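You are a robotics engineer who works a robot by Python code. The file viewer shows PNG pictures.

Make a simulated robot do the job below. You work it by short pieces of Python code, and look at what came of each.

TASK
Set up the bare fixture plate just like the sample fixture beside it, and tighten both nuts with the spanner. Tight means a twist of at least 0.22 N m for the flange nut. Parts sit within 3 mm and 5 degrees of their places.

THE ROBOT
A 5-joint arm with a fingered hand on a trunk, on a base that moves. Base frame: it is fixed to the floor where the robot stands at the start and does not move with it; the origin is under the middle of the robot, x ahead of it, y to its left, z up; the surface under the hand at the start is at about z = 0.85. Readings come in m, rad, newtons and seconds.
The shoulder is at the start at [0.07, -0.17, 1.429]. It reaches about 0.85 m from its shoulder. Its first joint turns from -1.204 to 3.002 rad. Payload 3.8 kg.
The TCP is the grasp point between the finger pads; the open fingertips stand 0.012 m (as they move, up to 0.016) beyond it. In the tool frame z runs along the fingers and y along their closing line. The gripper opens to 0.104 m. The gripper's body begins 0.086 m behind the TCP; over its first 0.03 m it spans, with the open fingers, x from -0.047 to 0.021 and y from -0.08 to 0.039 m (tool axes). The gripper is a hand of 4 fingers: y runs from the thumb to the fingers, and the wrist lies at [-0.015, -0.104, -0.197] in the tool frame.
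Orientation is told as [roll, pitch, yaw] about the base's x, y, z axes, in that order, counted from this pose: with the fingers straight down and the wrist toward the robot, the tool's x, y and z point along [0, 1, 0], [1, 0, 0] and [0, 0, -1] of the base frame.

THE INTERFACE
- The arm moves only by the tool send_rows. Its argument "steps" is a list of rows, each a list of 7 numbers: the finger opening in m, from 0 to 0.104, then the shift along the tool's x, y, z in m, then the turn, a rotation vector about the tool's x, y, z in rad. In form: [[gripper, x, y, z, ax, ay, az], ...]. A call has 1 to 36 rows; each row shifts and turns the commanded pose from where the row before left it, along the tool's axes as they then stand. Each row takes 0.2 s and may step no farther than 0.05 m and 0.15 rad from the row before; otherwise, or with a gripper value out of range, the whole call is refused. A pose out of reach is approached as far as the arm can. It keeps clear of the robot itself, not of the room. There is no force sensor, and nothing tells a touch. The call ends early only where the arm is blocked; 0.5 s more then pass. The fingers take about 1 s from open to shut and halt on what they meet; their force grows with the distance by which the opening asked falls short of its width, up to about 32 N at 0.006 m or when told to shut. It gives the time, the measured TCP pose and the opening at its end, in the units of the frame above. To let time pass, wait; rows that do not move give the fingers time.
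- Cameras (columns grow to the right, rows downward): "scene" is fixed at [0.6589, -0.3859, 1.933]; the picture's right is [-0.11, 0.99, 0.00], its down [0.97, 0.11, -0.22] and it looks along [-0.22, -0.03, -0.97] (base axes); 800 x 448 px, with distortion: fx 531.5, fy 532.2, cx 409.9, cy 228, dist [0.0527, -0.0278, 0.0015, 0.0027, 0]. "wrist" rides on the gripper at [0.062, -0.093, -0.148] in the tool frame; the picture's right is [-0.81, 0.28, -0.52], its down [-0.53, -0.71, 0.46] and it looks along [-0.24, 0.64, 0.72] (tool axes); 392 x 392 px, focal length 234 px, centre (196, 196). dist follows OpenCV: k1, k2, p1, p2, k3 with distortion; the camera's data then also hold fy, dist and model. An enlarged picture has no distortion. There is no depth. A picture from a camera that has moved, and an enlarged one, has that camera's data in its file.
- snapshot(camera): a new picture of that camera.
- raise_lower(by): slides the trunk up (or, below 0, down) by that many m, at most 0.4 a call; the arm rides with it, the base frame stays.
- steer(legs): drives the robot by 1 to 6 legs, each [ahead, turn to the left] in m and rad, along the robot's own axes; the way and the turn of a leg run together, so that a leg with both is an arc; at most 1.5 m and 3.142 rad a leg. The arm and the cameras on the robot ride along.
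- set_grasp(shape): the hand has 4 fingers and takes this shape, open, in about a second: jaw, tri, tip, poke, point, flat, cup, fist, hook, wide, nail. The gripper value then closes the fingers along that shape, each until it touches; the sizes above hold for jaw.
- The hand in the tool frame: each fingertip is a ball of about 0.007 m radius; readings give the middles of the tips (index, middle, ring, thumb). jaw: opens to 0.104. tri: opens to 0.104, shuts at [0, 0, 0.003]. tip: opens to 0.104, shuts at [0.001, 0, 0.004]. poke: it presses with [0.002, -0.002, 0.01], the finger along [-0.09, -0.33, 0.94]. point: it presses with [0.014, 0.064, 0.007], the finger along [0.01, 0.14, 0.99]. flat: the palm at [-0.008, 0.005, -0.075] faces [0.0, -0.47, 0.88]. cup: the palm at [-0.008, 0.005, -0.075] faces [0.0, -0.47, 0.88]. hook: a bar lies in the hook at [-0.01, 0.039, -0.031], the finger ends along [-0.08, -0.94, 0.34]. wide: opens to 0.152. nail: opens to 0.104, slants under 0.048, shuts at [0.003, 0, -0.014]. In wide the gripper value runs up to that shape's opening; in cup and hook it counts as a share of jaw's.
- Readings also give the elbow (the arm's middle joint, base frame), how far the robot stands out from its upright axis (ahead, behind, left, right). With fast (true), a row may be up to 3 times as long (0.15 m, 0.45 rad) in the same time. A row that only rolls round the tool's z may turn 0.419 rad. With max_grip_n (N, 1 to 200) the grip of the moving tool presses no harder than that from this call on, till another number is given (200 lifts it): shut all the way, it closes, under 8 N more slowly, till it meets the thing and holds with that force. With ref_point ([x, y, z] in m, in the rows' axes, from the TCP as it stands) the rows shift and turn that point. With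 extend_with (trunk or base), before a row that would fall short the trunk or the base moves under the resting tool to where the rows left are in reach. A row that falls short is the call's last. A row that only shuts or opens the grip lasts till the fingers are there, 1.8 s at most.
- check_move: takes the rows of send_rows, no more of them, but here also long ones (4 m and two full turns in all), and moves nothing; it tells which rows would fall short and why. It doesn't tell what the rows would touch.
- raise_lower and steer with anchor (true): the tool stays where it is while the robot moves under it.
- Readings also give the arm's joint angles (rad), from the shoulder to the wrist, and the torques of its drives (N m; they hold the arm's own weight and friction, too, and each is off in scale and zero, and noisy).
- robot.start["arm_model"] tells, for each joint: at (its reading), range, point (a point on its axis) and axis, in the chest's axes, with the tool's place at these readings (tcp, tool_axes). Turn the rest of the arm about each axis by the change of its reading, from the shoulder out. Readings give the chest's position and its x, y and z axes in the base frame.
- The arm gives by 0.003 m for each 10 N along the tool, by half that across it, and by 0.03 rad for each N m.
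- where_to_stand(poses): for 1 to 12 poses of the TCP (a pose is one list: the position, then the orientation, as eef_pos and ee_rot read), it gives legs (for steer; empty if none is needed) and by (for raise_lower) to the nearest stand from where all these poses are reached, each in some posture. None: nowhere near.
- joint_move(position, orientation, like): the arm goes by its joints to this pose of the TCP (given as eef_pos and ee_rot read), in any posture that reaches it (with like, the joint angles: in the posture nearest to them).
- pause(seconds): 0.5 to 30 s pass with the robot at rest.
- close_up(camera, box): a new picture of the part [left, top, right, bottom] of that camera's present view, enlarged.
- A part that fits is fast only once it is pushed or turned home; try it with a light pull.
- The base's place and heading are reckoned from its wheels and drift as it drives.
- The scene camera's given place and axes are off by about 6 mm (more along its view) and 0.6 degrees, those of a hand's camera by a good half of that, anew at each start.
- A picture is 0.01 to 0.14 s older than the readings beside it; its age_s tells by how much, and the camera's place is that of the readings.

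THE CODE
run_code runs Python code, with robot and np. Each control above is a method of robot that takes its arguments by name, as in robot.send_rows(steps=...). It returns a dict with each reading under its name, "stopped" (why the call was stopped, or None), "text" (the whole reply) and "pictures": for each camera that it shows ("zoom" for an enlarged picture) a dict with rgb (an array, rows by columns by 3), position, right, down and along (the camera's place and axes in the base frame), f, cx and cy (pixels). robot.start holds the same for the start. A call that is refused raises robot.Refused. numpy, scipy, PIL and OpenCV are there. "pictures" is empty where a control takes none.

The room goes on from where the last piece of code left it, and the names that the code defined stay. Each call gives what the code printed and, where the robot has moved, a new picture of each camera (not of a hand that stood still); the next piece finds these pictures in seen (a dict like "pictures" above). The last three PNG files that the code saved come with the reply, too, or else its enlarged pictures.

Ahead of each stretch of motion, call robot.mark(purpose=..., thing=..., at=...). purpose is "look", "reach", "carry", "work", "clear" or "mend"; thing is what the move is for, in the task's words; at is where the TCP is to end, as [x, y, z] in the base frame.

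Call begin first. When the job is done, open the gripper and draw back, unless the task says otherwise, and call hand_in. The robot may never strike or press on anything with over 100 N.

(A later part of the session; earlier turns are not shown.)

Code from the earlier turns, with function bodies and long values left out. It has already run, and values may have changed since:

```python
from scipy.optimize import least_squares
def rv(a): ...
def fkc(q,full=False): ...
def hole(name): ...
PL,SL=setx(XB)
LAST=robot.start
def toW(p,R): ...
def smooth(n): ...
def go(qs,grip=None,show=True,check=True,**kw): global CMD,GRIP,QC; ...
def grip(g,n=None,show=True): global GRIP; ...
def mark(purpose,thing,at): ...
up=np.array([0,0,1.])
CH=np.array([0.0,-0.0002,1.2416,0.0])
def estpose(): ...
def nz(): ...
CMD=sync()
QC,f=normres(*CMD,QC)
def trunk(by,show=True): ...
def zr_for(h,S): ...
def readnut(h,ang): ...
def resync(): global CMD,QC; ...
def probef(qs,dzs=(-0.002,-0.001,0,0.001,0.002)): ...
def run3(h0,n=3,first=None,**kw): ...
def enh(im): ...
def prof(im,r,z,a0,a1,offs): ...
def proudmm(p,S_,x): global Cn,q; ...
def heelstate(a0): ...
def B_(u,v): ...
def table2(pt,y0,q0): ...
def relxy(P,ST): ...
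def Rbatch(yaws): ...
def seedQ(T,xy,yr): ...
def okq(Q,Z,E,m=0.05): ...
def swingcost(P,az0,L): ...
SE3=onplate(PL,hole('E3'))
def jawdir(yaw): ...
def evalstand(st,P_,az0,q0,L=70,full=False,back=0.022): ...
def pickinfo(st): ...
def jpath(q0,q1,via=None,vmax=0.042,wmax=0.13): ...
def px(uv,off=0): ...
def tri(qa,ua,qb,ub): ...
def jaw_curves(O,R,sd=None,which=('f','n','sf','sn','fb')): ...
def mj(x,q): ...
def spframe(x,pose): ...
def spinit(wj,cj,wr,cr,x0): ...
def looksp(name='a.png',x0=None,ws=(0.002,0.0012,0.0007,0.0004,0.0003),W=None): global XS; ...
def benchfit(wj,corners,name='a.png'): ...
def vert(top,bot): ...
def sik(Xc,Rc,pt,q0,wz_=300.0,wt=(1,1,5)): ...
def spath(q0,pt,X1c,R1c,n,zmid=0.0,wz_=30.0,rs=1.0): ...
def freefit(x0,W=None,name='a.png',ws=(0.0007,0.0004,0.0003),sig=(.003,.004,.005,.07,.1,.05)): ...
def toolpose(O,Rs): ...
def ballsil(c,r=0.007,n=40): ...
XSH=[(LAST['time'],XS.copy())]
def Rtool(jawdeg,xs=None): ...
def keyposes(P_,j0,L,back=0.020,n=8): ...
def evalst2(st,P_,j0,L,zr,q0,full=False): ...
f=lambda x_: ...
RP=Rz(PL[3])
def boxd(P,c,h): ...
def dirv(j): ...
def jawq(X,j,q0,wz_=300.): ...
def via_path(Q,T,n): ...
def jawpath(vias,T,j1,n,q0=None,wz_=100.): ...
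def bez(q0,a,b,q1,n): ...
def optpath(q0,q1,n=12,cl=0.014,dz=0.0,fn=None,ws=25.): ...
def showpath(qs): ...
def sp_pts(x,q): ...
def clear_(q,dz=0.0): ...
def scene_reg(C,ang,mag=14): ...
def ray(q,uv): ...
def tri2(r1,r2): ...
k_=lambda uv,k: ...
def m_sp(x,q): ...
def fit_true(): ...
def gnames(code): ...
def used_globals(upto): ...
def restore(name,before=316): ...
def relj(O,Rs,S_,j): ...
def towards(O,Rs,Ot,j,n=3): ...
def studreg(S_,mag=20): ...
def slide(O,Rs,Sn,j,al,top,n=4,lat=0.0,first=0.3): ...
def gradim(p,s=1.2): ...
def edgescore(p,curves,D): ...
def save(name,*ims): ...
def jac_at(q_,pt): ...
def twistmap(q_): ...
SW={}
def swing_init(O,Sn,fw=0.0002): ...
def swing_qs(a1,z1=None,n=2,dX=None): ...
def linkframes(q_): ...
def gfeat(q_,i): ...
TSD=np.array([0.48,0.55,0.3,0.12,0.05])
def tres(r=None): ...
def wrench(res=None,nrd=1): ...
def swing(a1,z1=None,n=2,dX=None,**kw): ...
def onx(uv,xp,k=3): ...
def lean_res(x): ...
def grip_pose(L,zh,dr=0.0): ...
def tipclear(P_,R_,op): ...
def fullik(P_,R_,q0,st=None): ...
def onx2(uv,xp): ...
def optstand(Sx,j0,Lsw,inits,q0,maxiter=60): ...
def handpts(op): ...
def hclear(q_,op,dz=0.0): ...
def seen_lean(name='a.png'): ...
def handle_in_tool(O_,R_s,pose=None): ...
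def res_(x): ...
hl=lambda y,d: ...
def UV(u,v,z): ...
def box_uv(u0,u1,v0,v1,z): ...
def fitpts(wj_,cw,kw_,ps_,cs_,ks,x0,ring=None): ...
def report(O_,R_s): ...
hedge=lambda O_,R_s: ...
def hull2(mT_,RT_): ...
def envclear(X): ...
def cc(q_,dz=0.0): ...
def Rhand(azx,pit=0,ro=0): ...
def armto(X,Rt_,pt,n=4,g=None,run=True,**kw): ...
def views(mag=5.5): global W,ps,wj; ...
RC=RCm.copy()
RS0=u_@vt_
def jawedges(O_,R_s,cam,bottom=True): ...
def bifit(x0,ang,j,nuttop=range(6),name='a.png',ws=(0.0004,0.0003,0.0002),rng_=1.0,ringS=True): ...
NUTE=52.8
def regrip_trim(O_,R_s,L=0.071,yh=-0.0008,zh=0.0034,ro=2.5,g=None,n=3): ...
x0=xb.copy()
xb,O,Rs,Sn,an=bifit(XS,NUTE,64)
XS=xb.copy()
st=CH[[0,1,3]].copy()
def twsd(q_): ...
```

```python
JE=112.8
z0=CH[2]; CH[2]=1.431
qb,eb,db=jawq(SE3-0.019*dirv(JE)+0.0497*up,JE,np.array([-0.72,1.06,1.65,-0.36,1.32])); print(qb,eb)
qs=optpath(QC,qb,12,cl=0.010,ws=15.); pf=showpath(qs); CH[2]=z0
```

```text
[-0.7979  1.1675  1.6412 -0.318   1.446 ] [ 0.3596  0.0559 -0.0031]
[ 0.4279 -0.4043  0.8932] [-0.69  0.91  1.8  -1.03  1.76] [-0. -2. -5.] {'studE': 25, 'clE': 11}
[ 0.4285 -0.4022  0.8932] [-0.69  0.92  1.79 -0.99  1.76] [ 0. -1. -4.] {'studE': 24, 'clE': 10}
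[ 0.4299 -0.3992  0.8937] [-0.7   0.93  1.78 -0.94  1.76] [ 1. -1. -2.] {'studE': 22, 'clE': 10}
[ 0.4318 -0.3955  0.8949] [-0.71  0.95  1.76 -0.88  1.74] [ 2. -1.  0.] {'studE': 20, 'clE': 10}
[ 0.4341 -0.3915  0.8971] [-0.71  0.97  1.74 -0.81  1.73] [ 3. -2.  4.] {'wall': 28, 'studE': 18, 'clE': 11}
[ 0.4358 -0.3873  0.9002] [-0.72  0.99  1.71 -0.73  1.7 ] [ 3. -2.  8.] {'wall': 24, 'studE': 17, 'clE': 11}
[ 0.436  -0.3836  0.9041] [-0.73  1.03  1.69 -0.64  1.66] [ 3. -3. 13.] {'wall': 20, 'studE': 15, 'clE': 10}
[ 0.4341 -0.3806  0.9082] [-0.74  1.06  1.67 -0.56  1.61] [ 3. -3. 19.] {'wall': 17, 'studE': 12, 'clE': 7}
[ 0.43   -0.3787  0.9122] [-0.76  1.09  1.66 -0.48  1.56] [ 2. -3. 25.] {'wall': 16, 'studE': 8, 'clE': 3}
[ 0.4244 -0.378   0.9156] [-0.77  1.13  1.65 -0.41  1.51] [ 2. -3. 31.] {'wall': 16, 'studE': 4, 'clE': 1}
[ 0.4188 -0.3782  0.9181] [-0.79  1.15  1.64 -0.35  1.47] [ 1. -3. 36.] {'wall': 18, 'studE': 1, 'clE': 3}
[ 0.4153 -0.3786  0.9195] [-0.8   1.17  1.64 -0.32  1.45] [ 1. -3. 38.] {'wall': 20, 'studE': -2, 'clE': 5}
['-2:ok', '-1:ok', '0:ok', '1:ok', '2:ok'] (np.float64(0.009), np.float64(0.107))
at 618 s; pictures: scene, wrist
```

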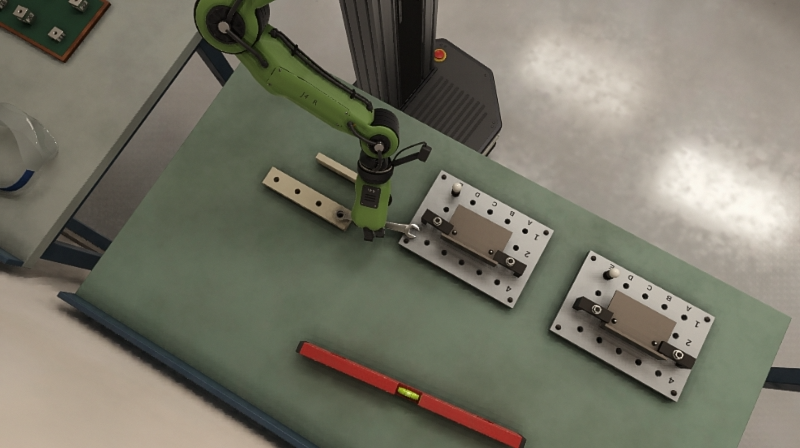

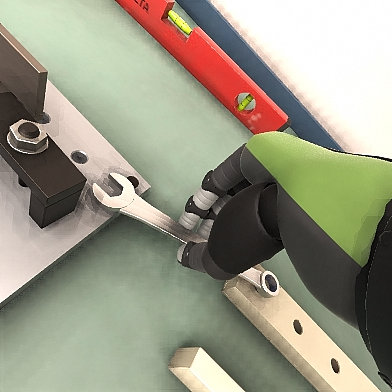

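```python
def hull_pts(xs=None):
    xs=XS if xs is None else xs; Rs_=rv(xs[3:])@RS0; a=np.radians(np.linspace(42,318,15)); sg=np.sign(RC[1])
    head=np.vstack([np.c_[0.0145*np.cos(a)-0.0015,0.0145*np.sin(a),np.full(15,-0.0055)],[[0.0094,0.007,-0.0055],[0.0094,-0.007,-0.0055],[0.002,0.007,-0.0055],[0.002,-0.007,-0.0055],[-0.008,0,-0.0055]]])
    hd_=np.array([RC*[s,s,0]+[0,0,-0.005] for s in np.linspace(0.12,0.9,14)]); o_=np.array([0.0017*sg,0.0065,0]); a=np.linspace(0,2*np.pi,12,endpoint=False)
    ring=RC+np.c_[0.011*np.cos(a),0.011*np.sin(a),np.full(12,-0.009)]
    fing=np.array([[0.009,0.012,0.013],[-0.009,0.013,0.013],[0,-0.012,0.014],[0.017,0.012,0.005],[0.009,0.022,0.005],[-0.009,0.022,0.005],[0,-0.021,0.005],[0.009,-0.012,0.005],[0.018,0.028,-0.01],[0.02,0.036,-0.035]])
    return np.vstack([xs[:3]+np.vstack([head,hd_+o_,hd_-o_,ring])@Rs_.T,fing])
def cyld(X,c,r,h): 
    d=np.c_[np.linalg.norm(X[:,:2]-c[:2],axis=1)-r,X[:,2]-h]; return np.linalg.norm(np.maximum(d,0),axis=1)+np.minimum(d.max(1),0)
def clear_(q,dz=0.0):
    P,R=toW(*fkc(q)); Xw=P+dz*up+hull_pts()@R.T; X=(Xw-PL[:3])@RP; e=hole('E3'); a=hole('A3'); b=hole('E1')
    return {'wall':boxd(X,np.array([0.0185,0,0.043]),np.array([0.002,0.061,0.018])).min(),'studE':cyld(X,e,0.0078,0.051).min(),'studA':cyld(X,a,0.0078,0.051).min(),
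       'clE':boxd(X,e+[0,0,0.02],np.array([0.011,0.032,0.02])).min(),'clA':boxd(X,a+[0,0,0.02],np.array([0.011,0.032,0.02])).min(),'ball':cyld(X,b,0.009,0.044).min()}
def optpath(q0,q1,n=12,cl=0.014,dz=0.0,fn=None,ws=25.):
    fn=fn or (lambda q_:np.array(list(clear_(q_,dz).values()))); c0,c1=np.atleast_1d(fn(q0)),np.atleast_1d(fn(q1)); ss=smooth(n)[:,None]; lim=np.minimum(cl,np.minimum(c0+ss*0.06,c1+(1-ss)*0.03))-1e-4
    x0=np.r_[q0+(q1-q0)/3,q0+2*(q1-q0)/3]; p0,p1=fkc(q0)[0],fkc(q1)[0]
    def f(x):
        qs_=bez(q0,x[:5],x[5:],q1,n); return np.r_[(x-x0)*1.0,np.ravel([np.maximum(0,l-fn(q_))*400 for q_,l in zip(qs_,lim)]),np.ravel([(fkc(q_)[0]-p0-(p1-p0)*s_)[:2]*ws for q_,s_ in zip(qs_,ss[:,0])])]
    s=least_squares(f,x0); return bez(q0,s.x[:5],s.x[5:],q1,n)
z0=CH[2]; CH[2]=1.432
qb,eb,db=jawq(SE3-0.020*dirv(JE)+0.0505*up,JE,qb); print(qb,eb)
qs=optpath(QC,qb,11,cl=0.009,ws=15.); pf=showpath(qs); ok=all(p.endswith('ok') for p in pf[1:4]) and min(min(clear_(q_).values()) for q_ in qs)>0.0038; CH[2]=z0; print(ok)
if ok:
    mark('carry','spanner',toW(*fkc(qb))[0]+(1.432-z0)*up); trunk(1.432-z0); resync(); go(qs); resync()
    xb,O,Rs,Sn,an=bifit(XS,NUTE,JE); print(LAST['fingertips'])
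```

```text
[-0.7994  1.1687  1.6384 -0.3146  1.4476] [ 0.4169  0.0659 -0.0036]
[ 0.4287 -0.4032  0.8973] [-0.69  0.92  1.81 -1.03  1.77] [-0. -2. -5.] {'studE': 26, 'clE': 10}
[ 0.4304 -0.3998  0.9027] [-0.71  0.95  1.82 -1.    1.78] [ 0. -2. -3.] {'studE': 24, 'clE': 11}
[ 0.432  -0.3963  0.9093] [-0.74  1.    1.82 -0.94  1.79] [ 1. -2.  0.] {'studE': 21, 'clE': 11}
[ 0.4321 -0.3928  0.9158] [-0.77  1.06  1.81 -0.86  1.78] [ 1. -2.  6.] {'studE': 19, 'clE': 10}
[ 0.4301 -0.3898  0.9207] [-0.81  1.12  1.8  -0.77  1.76] [-0. -2. 12.] {'wall': 29, 'studE': 15, 'clE': 9}
[ 0.4262 -0.3874  0.9237] [-0.84  1.18  1.78 -0.67  1.71] [-1. -2. 19.] {'wall': 26, 'studE': 12, 'clE': 9}
[ 0.4219 -0.3858  0.9248] [-0.85  1.21  1.75 -0.57  1.66] [-1. -1. 26.] {'wall': 24, 'studE': 10, 'clE': 9}
[ 0.4187 -0.3846  0.9246] [-0.85  1.22  1.72 -0.47  1.59] [-1. -1. 31.] {'wall': 23, 'studE': 9, 'clE': 9}
[ 0.4169 -0.3831  0.9234] [-0.84  1.21  1.68 -0.4   1.53] [-0. -2. 35.] {'wall': 22, 'studE': 8, 'clE': 8}
[ 0.416  -0.3811  0.9216] [-0.81  1.19  1.65 -0.34  1.48] [ 0. -3. 37.] {'wall': 21, 'studE': 6, 'clE': 6}
[ 0.4157 -0.3795  0.9203] [-0.8   1.17  1.64 -0.31  1.45] [ 1. -3. 38.] {'wall': 20, 'studE': 5, 'clE': 5}
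['-2:ok', '-1:ok', '0:ok', '1:ok', '2:ok'] (np.float64(0.0102), np.float64(0.124))
True
t 618.4 stop None pos [ 0.418  -0.4775  0.8964] rpy [-0.97 -1.66 -6.19] open 0.0093 err mm [ 0.1 -0.5 -0. ] deg [-0.19  0.   -0.01] tq [-0.42  9.77  3.3  -0.23  0.13]
t 620.9 stop None pos [ 0.4612 -0.4369  0.9209] rpy [ 0.63 -3.5  38.39] open 0.0099 err mm [2.2 0.4 0.2] deg [ 0.13 -0.04 -0.06] tq [ 0.73 10.19  1.4   0.21  0.11]
nut side [ 0.18 -0.05] angle wrist 52.9 scene 52.5 | in tool [71.7  2.1  3. ] [ 2.  -2.3  1.5]
jaw rel (along,left,top) mm [-21.68  -0.2   48.84] dir 111.8 tilt [-1.2 -1.8]
handle (y,z) at index [0.4 2.9] thumb [0.2 2.5] middle [-0.1  2.1] jaw x 71.6 roll 2.1
[[0.0087, 0.0116, 0.0044], [-0.0086, 0.0109, 0.0037], [-0.025, -0.0038, -0.0646], [0.0009, -0.0119, 0.003]]
at 621 s; pictures: scene, wrist, a.png
```

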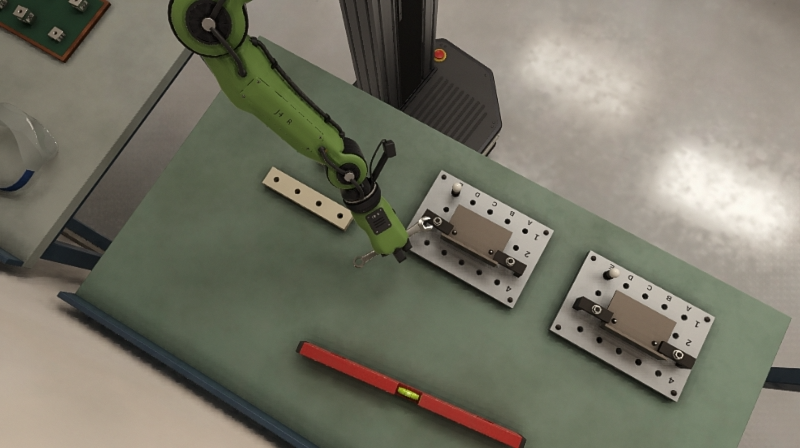

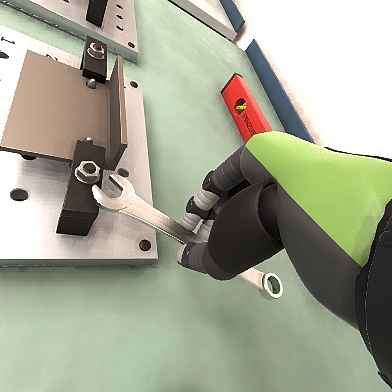

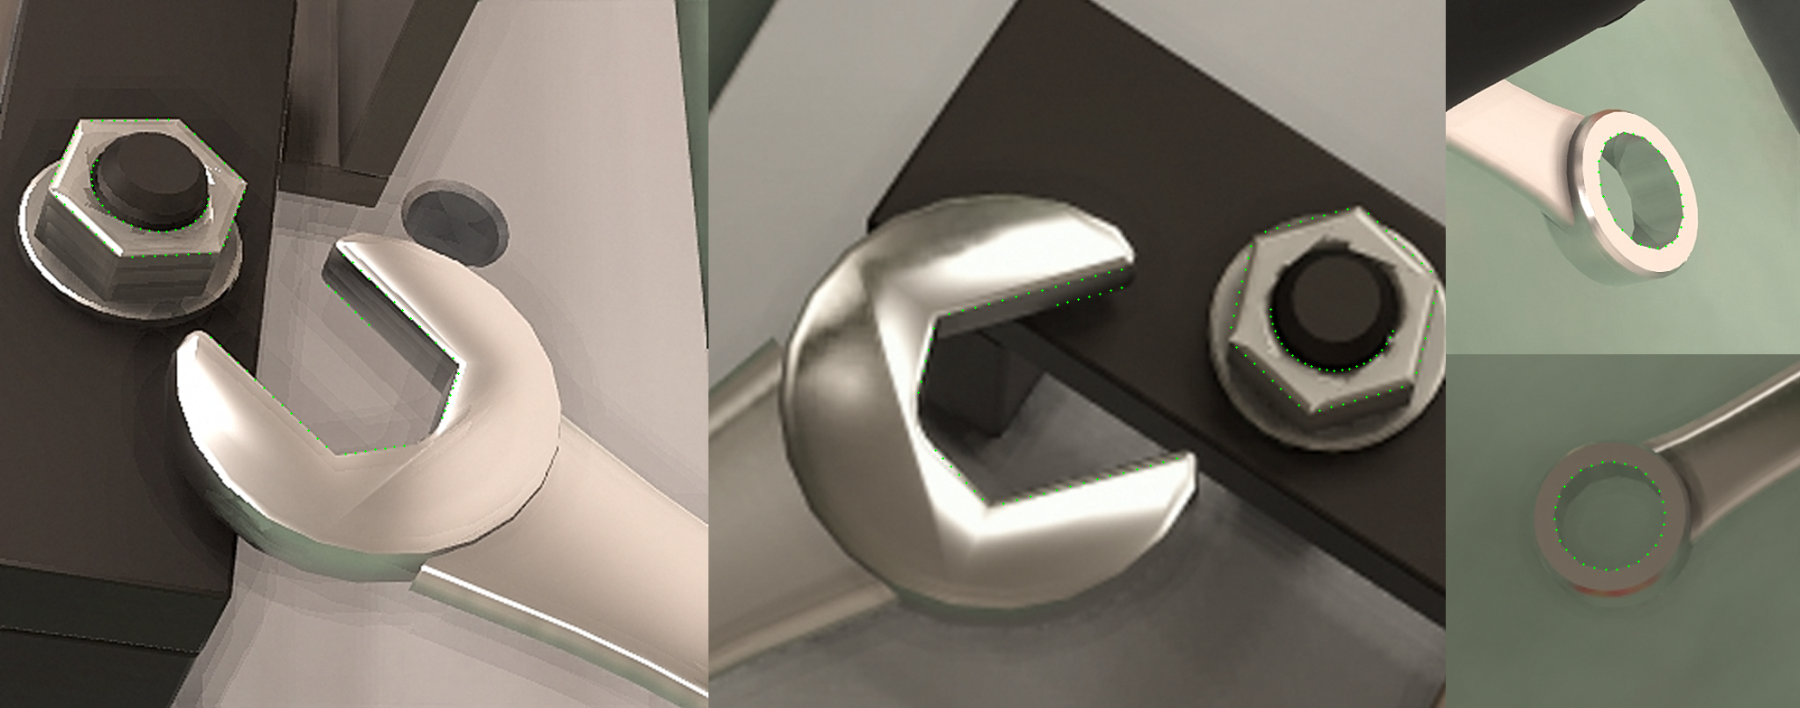

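```python
XS=xb.copy(); XSH.append((LAST['time'],XS.copy()))
mark('reach','nut on E3',toW(*CMD)[0]+0.0212*dirv(JE))
qs=slide(O,Rs,Sn,JE,-0.0112,0.0500,n=3,first=0.2); pf=probef(qs); print(pf)
if pf[2].endswith('ok'):
    go(qs); resync(); print('wrench',wrench()[0].round(2)); xb,O,Rs,Sn,an=bifit(XS,NUTE,JE,nuttop=[0,1,2,5]); print(LAST['fingertips'])
```

```text
slide mm [10.48  0.2   1.16] left [-2.6 -0.5  0. ]
['-2:ok', '-1:ok', '0:ok', '1:ok', '2:ok']
t 621.9 stop None pos [ 0.4554 -0.4277  0.9209] rpy [ 1.66 -4.58 39.02] open 0.0098 err mm [-0.7 -0.2  0.5] deg [ 0.01 -0.13 -0.21] tq [1.27 9.74 1.43 0.19 0.07]
wrench [-0.24  1.06  0.67 -0.    0.   -0.  ]
nut side [0.15 0.1 ] angle wrist 53.4 scene 53.7 | in tool [71.8  2.2  3.6] [ 2.5 -2.7  1.4]
jaw rel (along,left,top) mm [-10.51   0.04  49.01] dir 112.6 tilt [-0.4 -2.2]
handle (y,z) at index [0.6 3.2] thumb [0.4 2.7] middle [0.1 2.3] jaw x 71.6 roll 2.6
[[0.0087, 0.0116, 0.0044], [-0.0097, 0.0124, 0.0031], [-0.025, -0.0038, -0.0646], [0.0009, -0.0119, 0.003]]
at 622 s; pictures: scene, wrist, a.png
```

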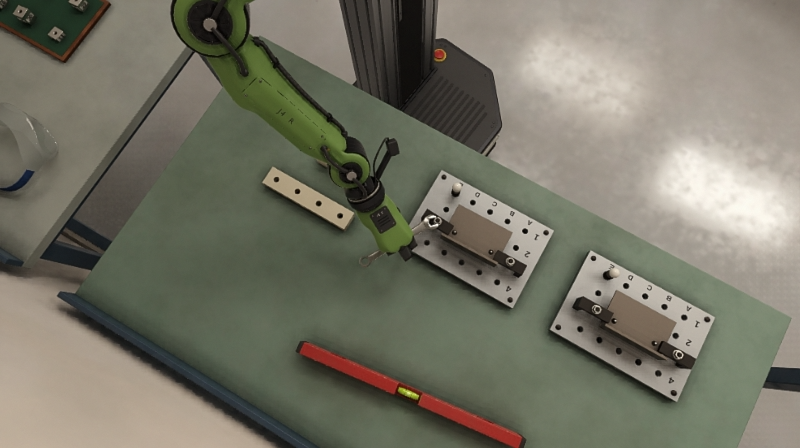

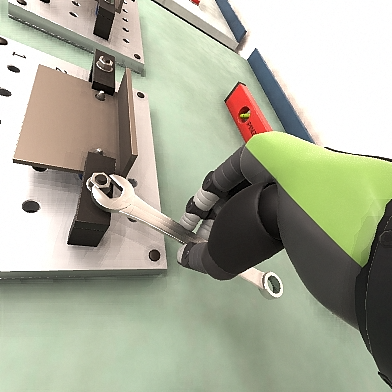

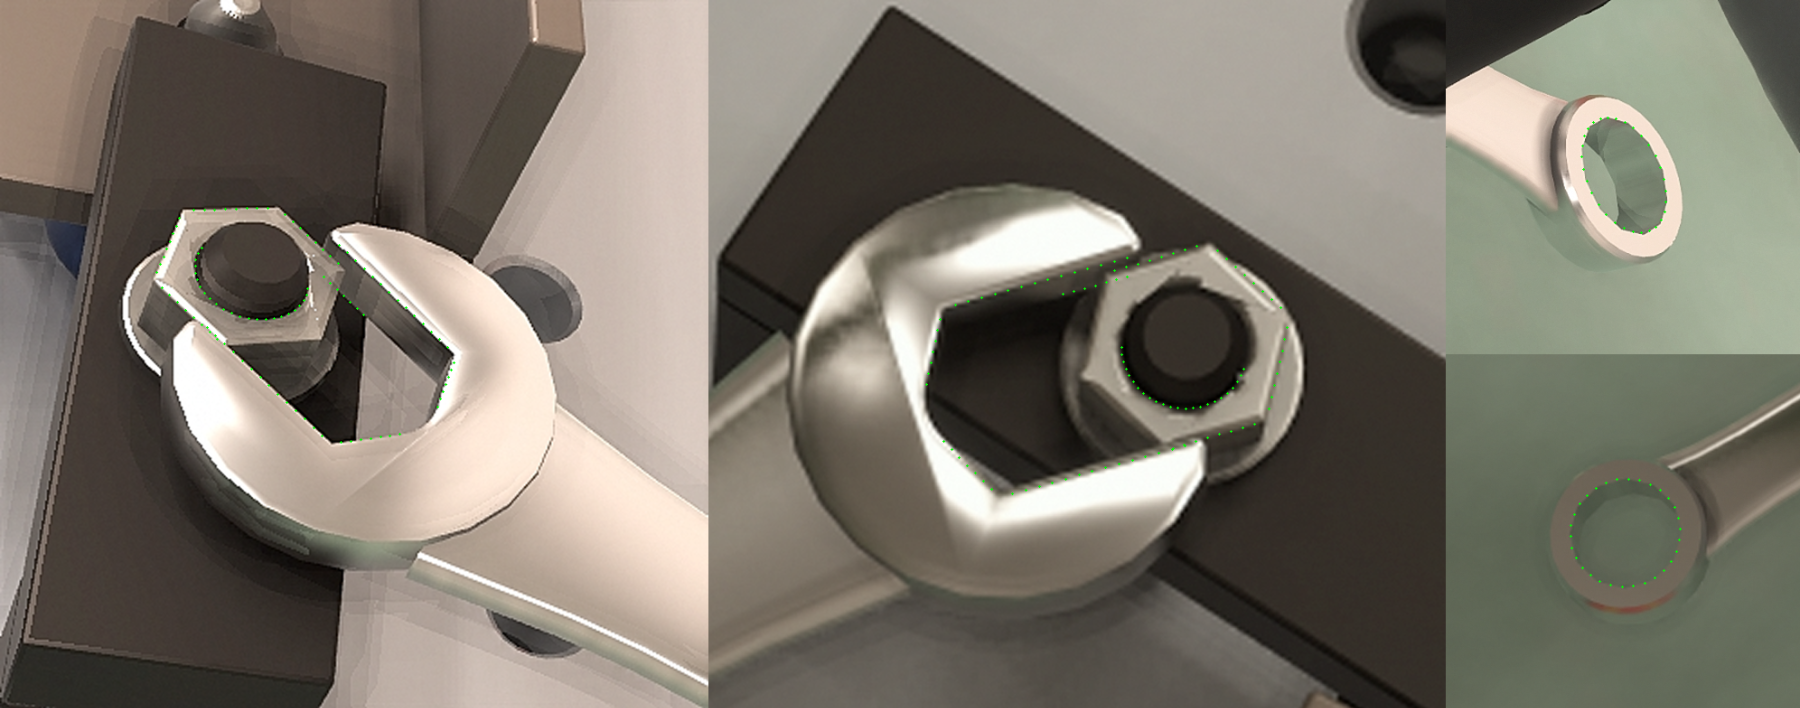

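```python
XS=xb.copy(); XSH.append((LAST['time'],XS.copy()))
qs=slide(O,Rs,Sn,JE,-0.0012,0.0477,n=3,first=0.5); pf=probef(qs); print(pf)
if pf[2].endswith('ok'):
    go(qs); resync(); print('wrench',wrench()[0].round(2)); xb,O,Rs,Sn,an=bifit(XS,NUTE,JE,nuttop=[0,1]); print(LAST['fingertips'])
```

```text
slide mm [ 9.31 -0.04 -1.31] left [-3.  -0.6  0. ]
['-2:ok', '-1:ok', '0:ok', '1:ok', '2:ok']
t 622.9 stop None pos [ 0.4531 -0.4192  0.9187] rpy [ 1.89 -5.21 39.25] open 0.0098 err mm [ 0.7 -0.4  0.3] deg [-0.4   0.07 -0.01] tq [1.54 9.5  2.19 0.29 0.04]
wrench [ 0.44  0.93  0.51 -0.   -0.02 -0.04]
nut side [0.03 0.01] angle wrist 53.1 scene 52.8 | in tool [71.5  2.2  2.1] [ 3.3 -1.5  1.4]
jaw rel (along,left,top) mm [-2.09 -0.03 48.43] dir 112.9 tilt [ 0.9 -1.7]
handle (y,z) at index [0.6 2.9] thumb [0.3 2.7] middle [0.1 2.4] jaw x 71.4 roll 3.3
[[0.0087, 0.0116, 0.0044], [-0.0097, 0.0124, 0.0031], [-0.025, -0.0038, -0.0646], [0.0009, -0.0119, 0.003]]
at 623 s; pictures: scene, wrist, a.png
```

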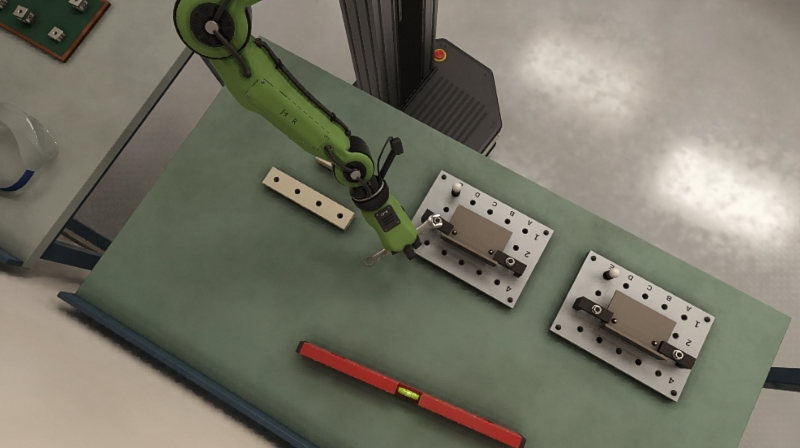

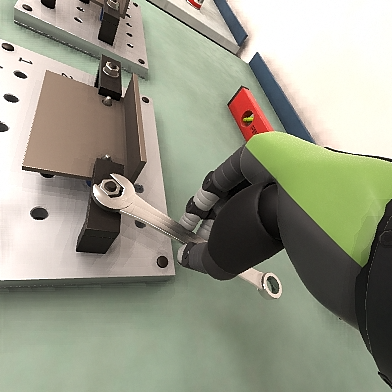

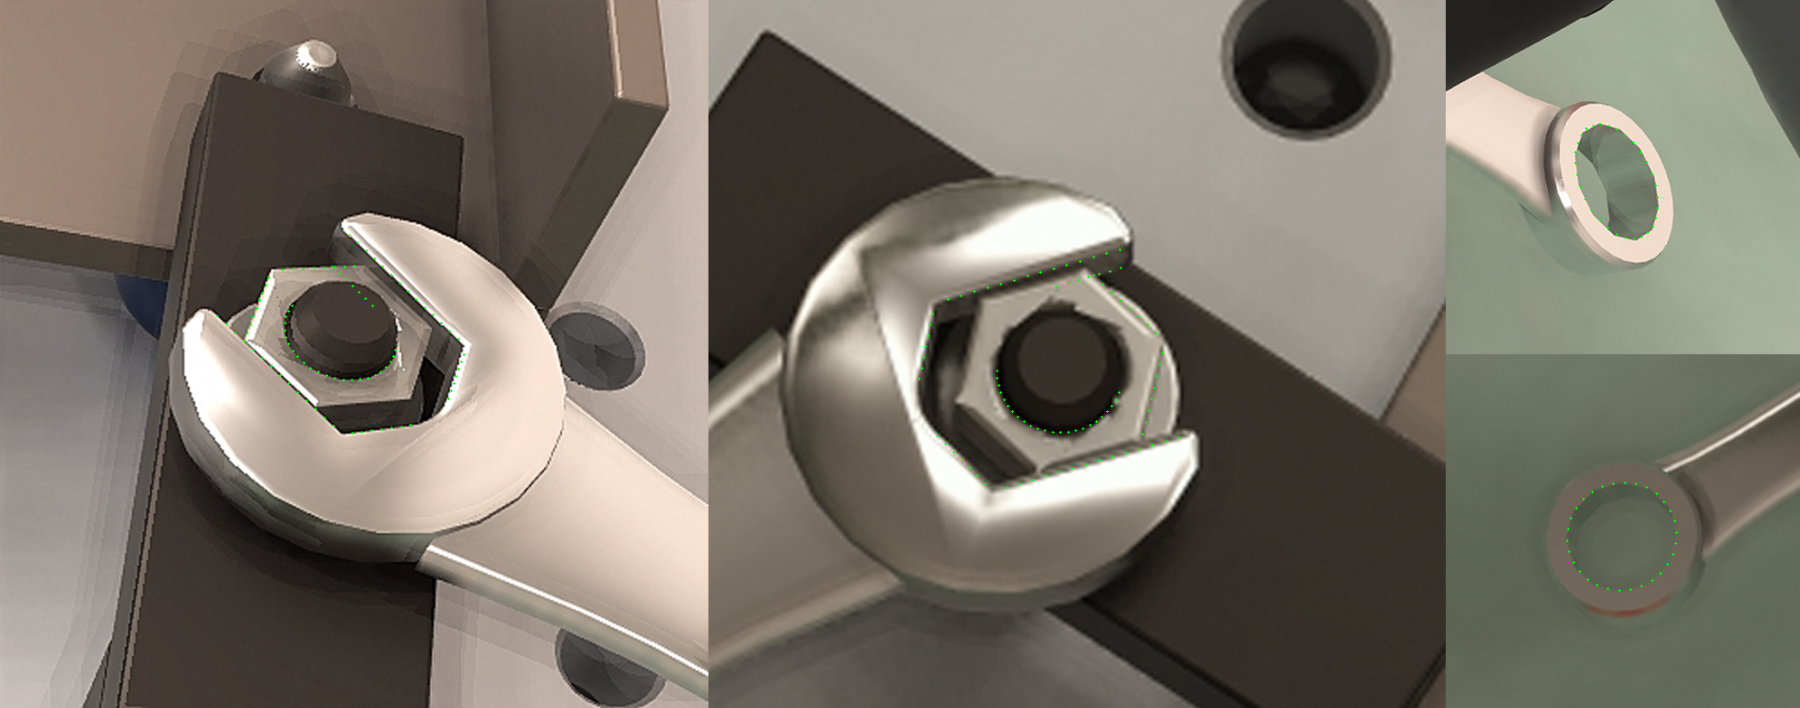

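```python
XS=xb.copy(); XSH.append((LAST['time'],XS.copy()))
def swing_init(O_,Sn_,fw=0.0005):
    Pc,Rc_=fkc(QC); P_,R_=estpose(); d=(Sn_-O_)*[1,1,0]; pt=XS[:3]+R_.T@d; ex_=(Rc_@rv(XS[3:])@RS0)[:,0]*[1,1,0]
    SW.update(X=Pc+Rc_@pt+fw*ex_,pt=pt,R=Rc_.copy(),a=0.0,z=0.0,X0=Pc+Rc_@pt,log=[])
def wrench(res=None,nrd=1):
    res=tres() if res is None else res; P_,R_=fkc(QC); Jv,Jw=jac_at(QC,np.array([0,0,0.004])); A_=np.c_[Jv@R_,Jw@R_]; pr=np.array([10,10,1.5,0.03,0.03,0.05]); sd=TSD/np.sqrt(nrd)
    C_=np.linalg.inv((A_/sd[:,None]).T@(A_/sd[:,None])+np.diag(1/pr**2)); w=C_@(A_/sd[:,None]).T@(res/sd)
    u=R_.T@(-up); r_=np.array([0,0,0.004])-SW.get('pt',XS[:3]); g=np.r_[np.cross(u,r_),u]
    return w,g@w,np.sqrt(g@C_@g)
swing_init(O,Sn); NA=53.0
mark('work','nut on E3',toW(*fkc(swing_qs(8,n=1)[0][0]))[0])
T_,w=swing(3.5)
xb,O,Rs,Sn,an=bifit(XS,NA-1,JE-2,nuttop=[0,1]); print(LAST['fingertips'])
```

```text
t 623.8 a 3.5 err tool mm [-0.5  2.2 -0.9] res [-0.1  -0.76  0.46  0.43 -0.01] F [ 1.5 -0.9  0.6] Mz -0.03 twist 0.03 +-0.09 open 0.0097
nut side [0.14 0.09] angle wrist 52.9 scene 52.6 | in tool [71.2  1.8  2.9] [ 4.  -2.1  0.8]
jaw rel (along,left,top) mm [-1.74 -0.08 48.49] dir 110.0 tilt [ 0.1 -0.3]
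handle (y,z) at index [0.8 3.1] thumb [0.7 2.8] middle [0.5 2.4] jaw x 71.2 roll 4.0
[[0.0087, 0.0116, 0.0044], [-0.0097, 0.0124, 0.0031], [-0.025, -0.0038, -0.0646], [-0.0011, -0.0111, 0.0031]]
at 624 s; pictures: scene, wrist, a.png
```

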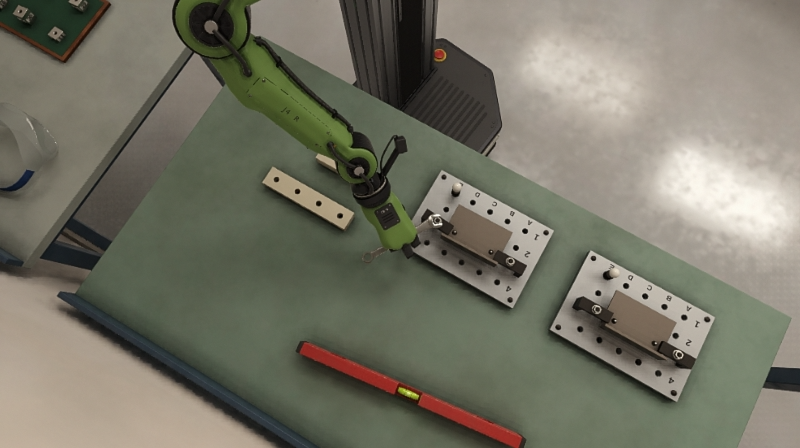

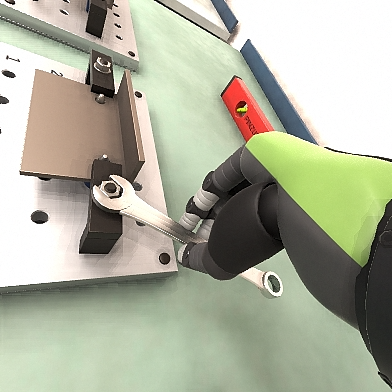

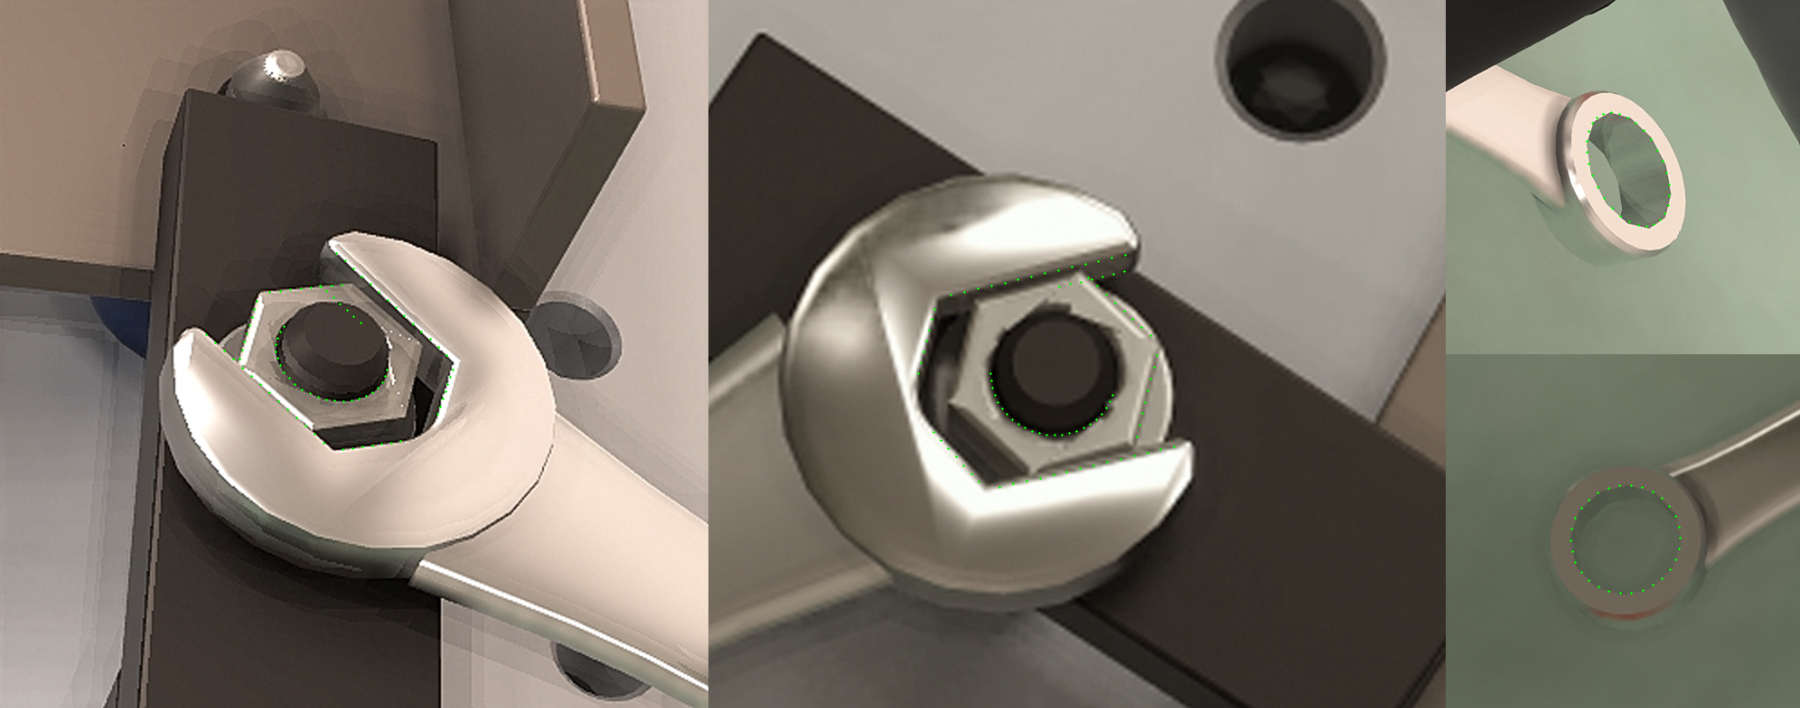

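```python
XS=xb.copy(); XSH.append((LAST['time'],XS.copy()))
T_,w=swing(5.5)
xb,O,Rs,Sn,an=bifit(XS,NA-1,JE-3,nuttop=[0,1]); print(LAST['fingertips'])
```

```text
t 624.5 a 5.5 err tool mm [-1.6  0.8  0.9] res [-0.19  0.19  0.77  0.16  0.04] F [ 1.  -0.8 -0.7] Mz 0.00 twist 0.07 +-0.09 open 0.0091
nut side [ 0.22 -0.04] angle wrist 51.6 scene 51.3 | in tool [71.4  2.1  2.4] [ 4.4 -1.6  0.9]
jaw rel (along,left,top) mm [-1.78 -0.08 48.5 ] dir 108.3 tilt [0.5 0.6]
handle (y,z) at index [1.  3.1] thumb [0.9 2.9] middle [0.7 2.6] jaw x 71.3 roll 4.4
[[0.0087, 0.0116, 0.0044], [-0.0097, 0.0124, 0.0031], [-0.025, -0.0038, -0.0646], [-0.0011, -0.0111, 0.0031]]
at 624 s; pictures: scene, wrist, a.png
```

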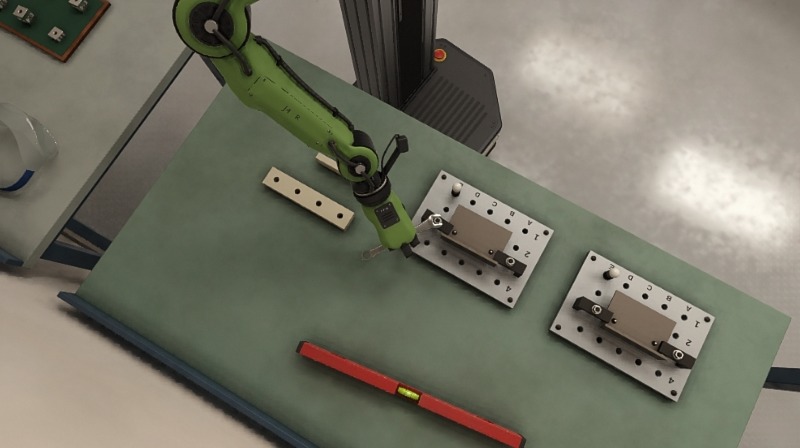

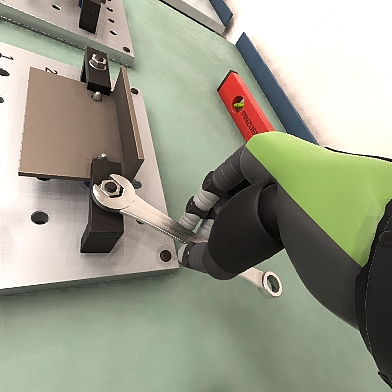

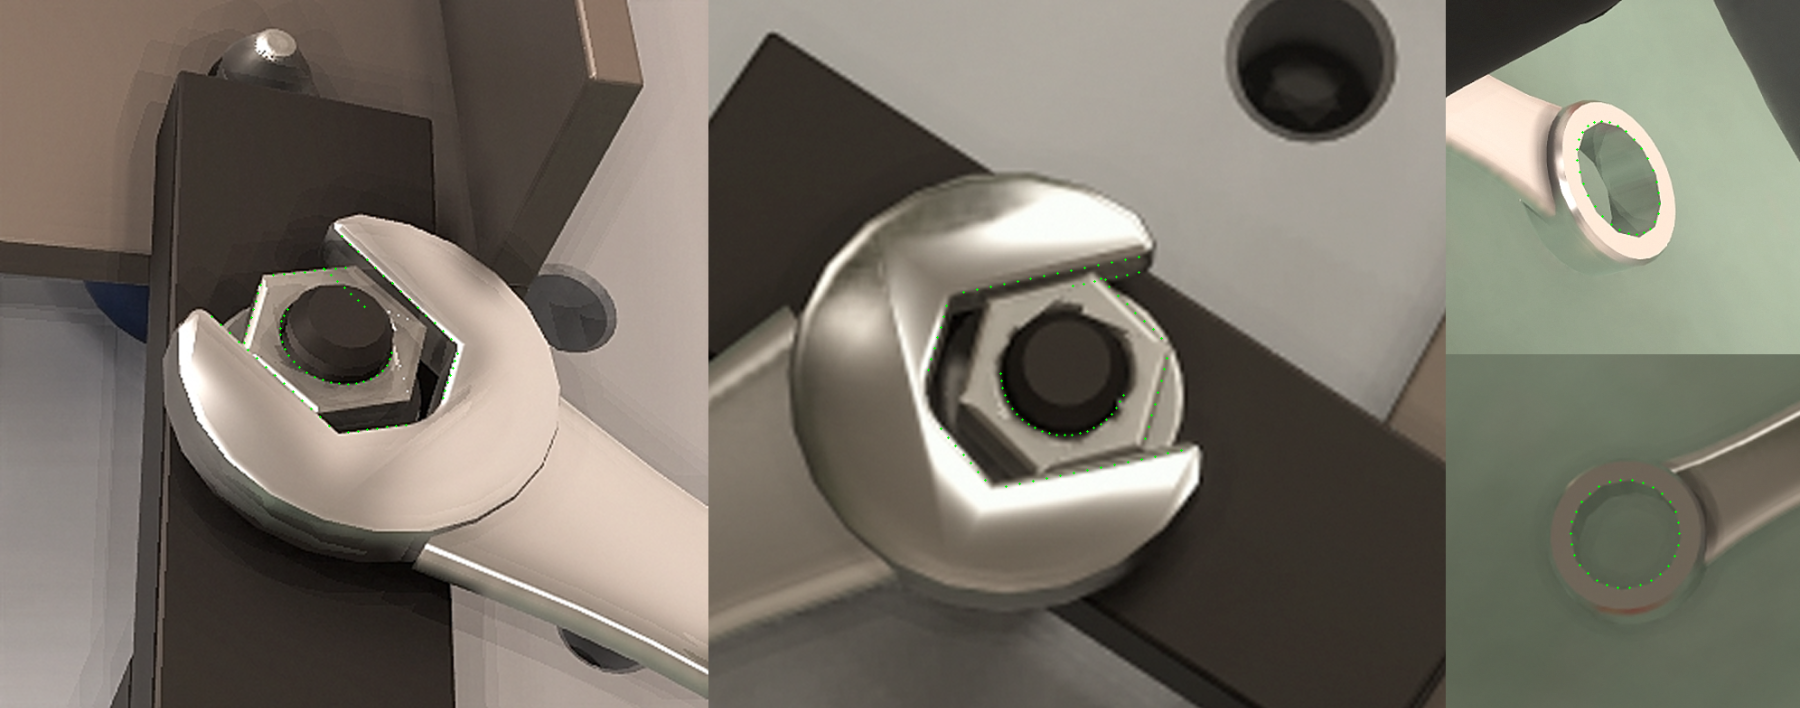

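```python
HIST=[]
def look_swing(top=(0,1)):
    global XS,NA,O,Rs,Sn
    P_,R_=estpose(); O_,R_s=spframe(XS,(P_,R_)); j=np.degrees(np.arctan2(R_s[1,0],R_s[0,0]))%360
    ang=(j+3.0)%60; k0=int(round((j+3-ang)/60)); tp=[(k0-1)%6,k0%6]
    xb_,O,Rs,Sn,an_=bifit(XS,ang,j,nuttop=tp); XS=xb_.copy(); XSH.append((LAST['time'],XS.copy())); NA=an_+60*k0
    j=np.degrees(np.arctan2(Rs[1,0],Rs[0,0]))%360; HIST.append((LAST['time'],SW['a'],NA,j,SW['log'][-1][3] if SW['log'] else 0)); print('cmd %.1f nut %.1f jaw %.1f'%(JE-SW['a'],NA,j),LAST['fingertips'][:2],LAST['fingertips'][3])
XS=xb.copy(); XSH.append((LAST['time'],XS.copy()))
T_,w=swing(9.5); look_swing()
```

```text
t 625.1 a 9.5 err tool mm [ 0.4  0.2 -0.3] res [ 0.2  -0.53  0.66  0.19 -0.02] F [ 1.  -0.7 -0.1] Mz -0.02 twist 0.03 +-0.09 open 0.0091
nut side [0.18 0.  ] angle wrist 47.6 scene 46.9 | in tool [71.4  1.8  2.1] [ 3.8 -1.4  0.7]
jaw rel (along,left,top) mm [-1.76 -0.13 48.53] dir 104.1 tilt [0.6 0.7]
handle (y,z) at index [0.9 3. ] thumb [0.8 2.8] middle [0.7 2.5] jaw x 71.3 roll 3.8
cmd 103.3 nut 107.6 jaw 104.1 [[0.0087, 0.0116, 0.0044], [-0.0097, 0.0124, 0.0031]] [-0.0011, -0.0111, 0.0031]
at 625 s; pictures: scene, wrist, a.png
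```

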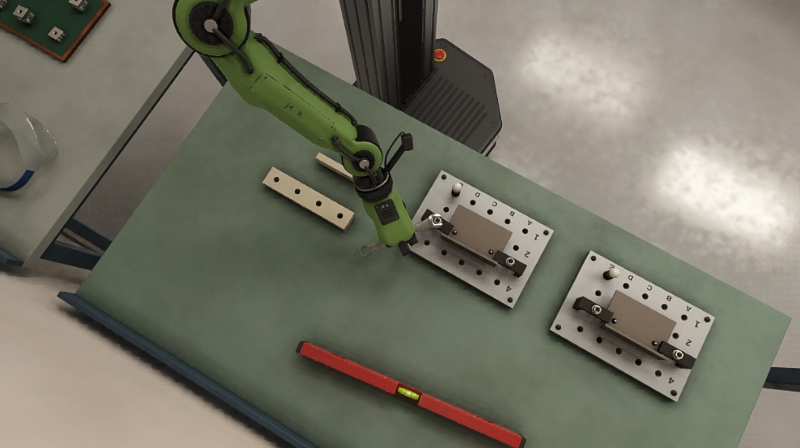

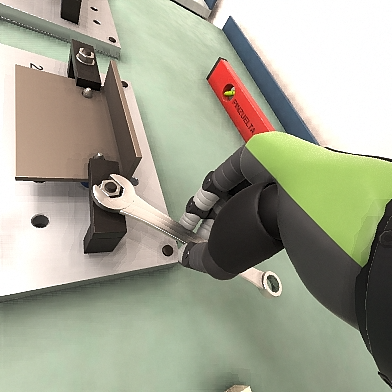

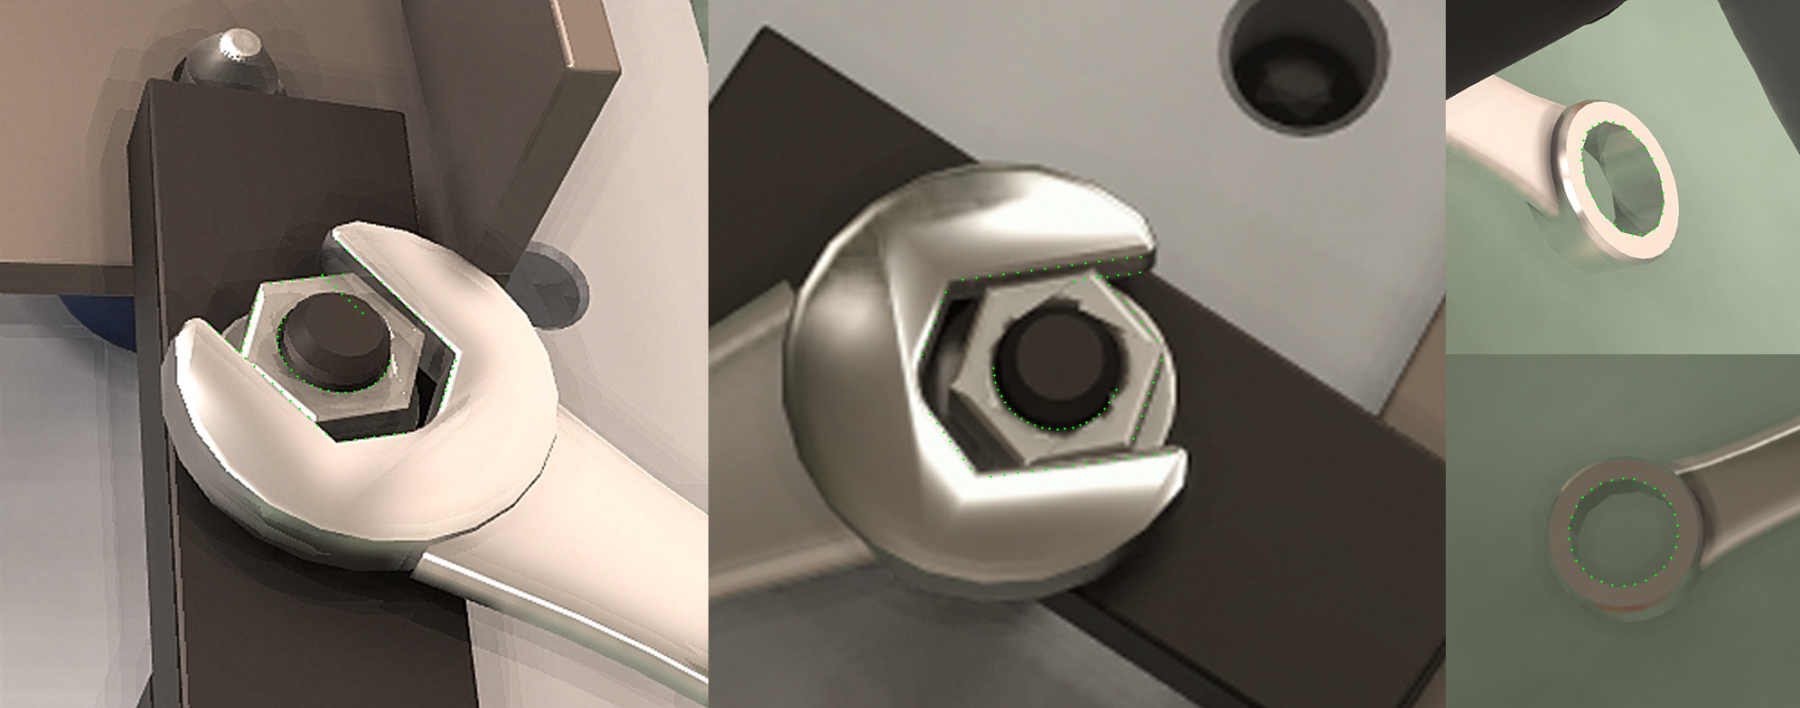

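```python
def healthy():
    Rr=rv(XS[3:])@RS0; h_=Rr@np.r_[-RC[:2],0]/0.1513; m=XS[:3]-0.0025*Rr[:,2]; zz=[(m+h_*(xx-m[0])/h_[0])[2] for xx in(0.0095,-0.0095)]
    return LAST['opening']>0.007 and -1<np.degrees(XS[3])<6.3 and 0.0012<min(zz) and max(zz)<0.0044 and (O-Sn)[2]<0.0497
for a_ in (15.5,21.5,27.5):
    T_,w=swing(a_)
    if LAST['opening']<0.006: print('LOST'); break
    look_swing()
    if not healthy() or T_>0.17: break
```

```text
t 625.9 a 15.5 err tool mm [-0.4 -0.2 -0. ] res [-0.52 -0.67  0.64  0.04 -0.05] F [ 0.3 -2.2 -0.6] Mz -0.02 twist 0.15 +-0.09 open 0.0091
nut side [ 0.1  -0.08] angle wrist 41.4 scene 41.2 | in tool [71.6  1.9  2.6] [ 3.5 -1.9  0.9]
jaw rel (along,left,top) mm [-1.68 -0.09 48.59] dir 98.0 tilt [-0.4  0.8]
handle (y,z) at index [0.9 3. ] thumb [0.8 2.7] middle [0.6 2.4] jaw x 71.5 roll 3.5
cmd 97.3 nut 101.4 jaw 98.0 [[0.0087, 0.0116, 0.0044], [-0.0097, 0.0124, 0.0031]] [-0.0011, -0.0111, 0.0031]
t 626.7 a 21.5 err tool mm [-0.4  0.7  0.7] res [-0.57  0.17  0.74  0.03  0.03] F [ 0.3 -1.7 -1.2] Mz 0.01 twist 0.15 +-0.09 open 0.0091
nut side [0.08 0.05] angle wrist 35.8 scene 35.5 | in tool [71.6  1.3  2.6] [ 3.3 -1.9  0.3]
jaw rel (along,left,top) mm [-1.73 -0.1  48.62] dir 92.4 tilt [-0.5  0.8]
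handle (y,z) at index [0.9 3.1] thumb [0.9 2.8] middle [0.9 2.4] jaw x 71.5 roll 3.3
cmd 91.3 nut 95.8 jaw 92.4 [[0.0087, 0.0116, 0.0044], [-0.0097, 0.0124, 0.0031]] [-0.0011, -0.0111, 0.0031]
t 627.6 a 27.5 err tool mm [-1.  -0.6  0.9] res [-0.72 -0.86  0.63  0.29 -0.08] F [ 0.7 -2.7  0.3] Mz -0.04 twist 0.16 +-0.09 open 0.009
nut side [ 0.12 -0.05] angle wrist 30.2 scene 29.0 | in tool [71.6  2.2  3.2] [ 3.1 -2.3  1. ]
jaw rel (along,left,top) mm [-1.69 -0.04 48.66] dir 86.0 tilt [-0.8  0.8]
handle (y,z) at index [1.1 3.1] thumb [0.9 2.7] middle [0.8 2.3] jaw x 71.5 roll 3.1
cmd 85.3 nut 90.2 jaw 86.0 [[0.0087, 0.0116, 0.0044], [-0.0093, 0.0116, 0.0037]] [-0.0002, -0.0126, 0.0039]
at 628 s; pictures: scene, wrist, a.png
```

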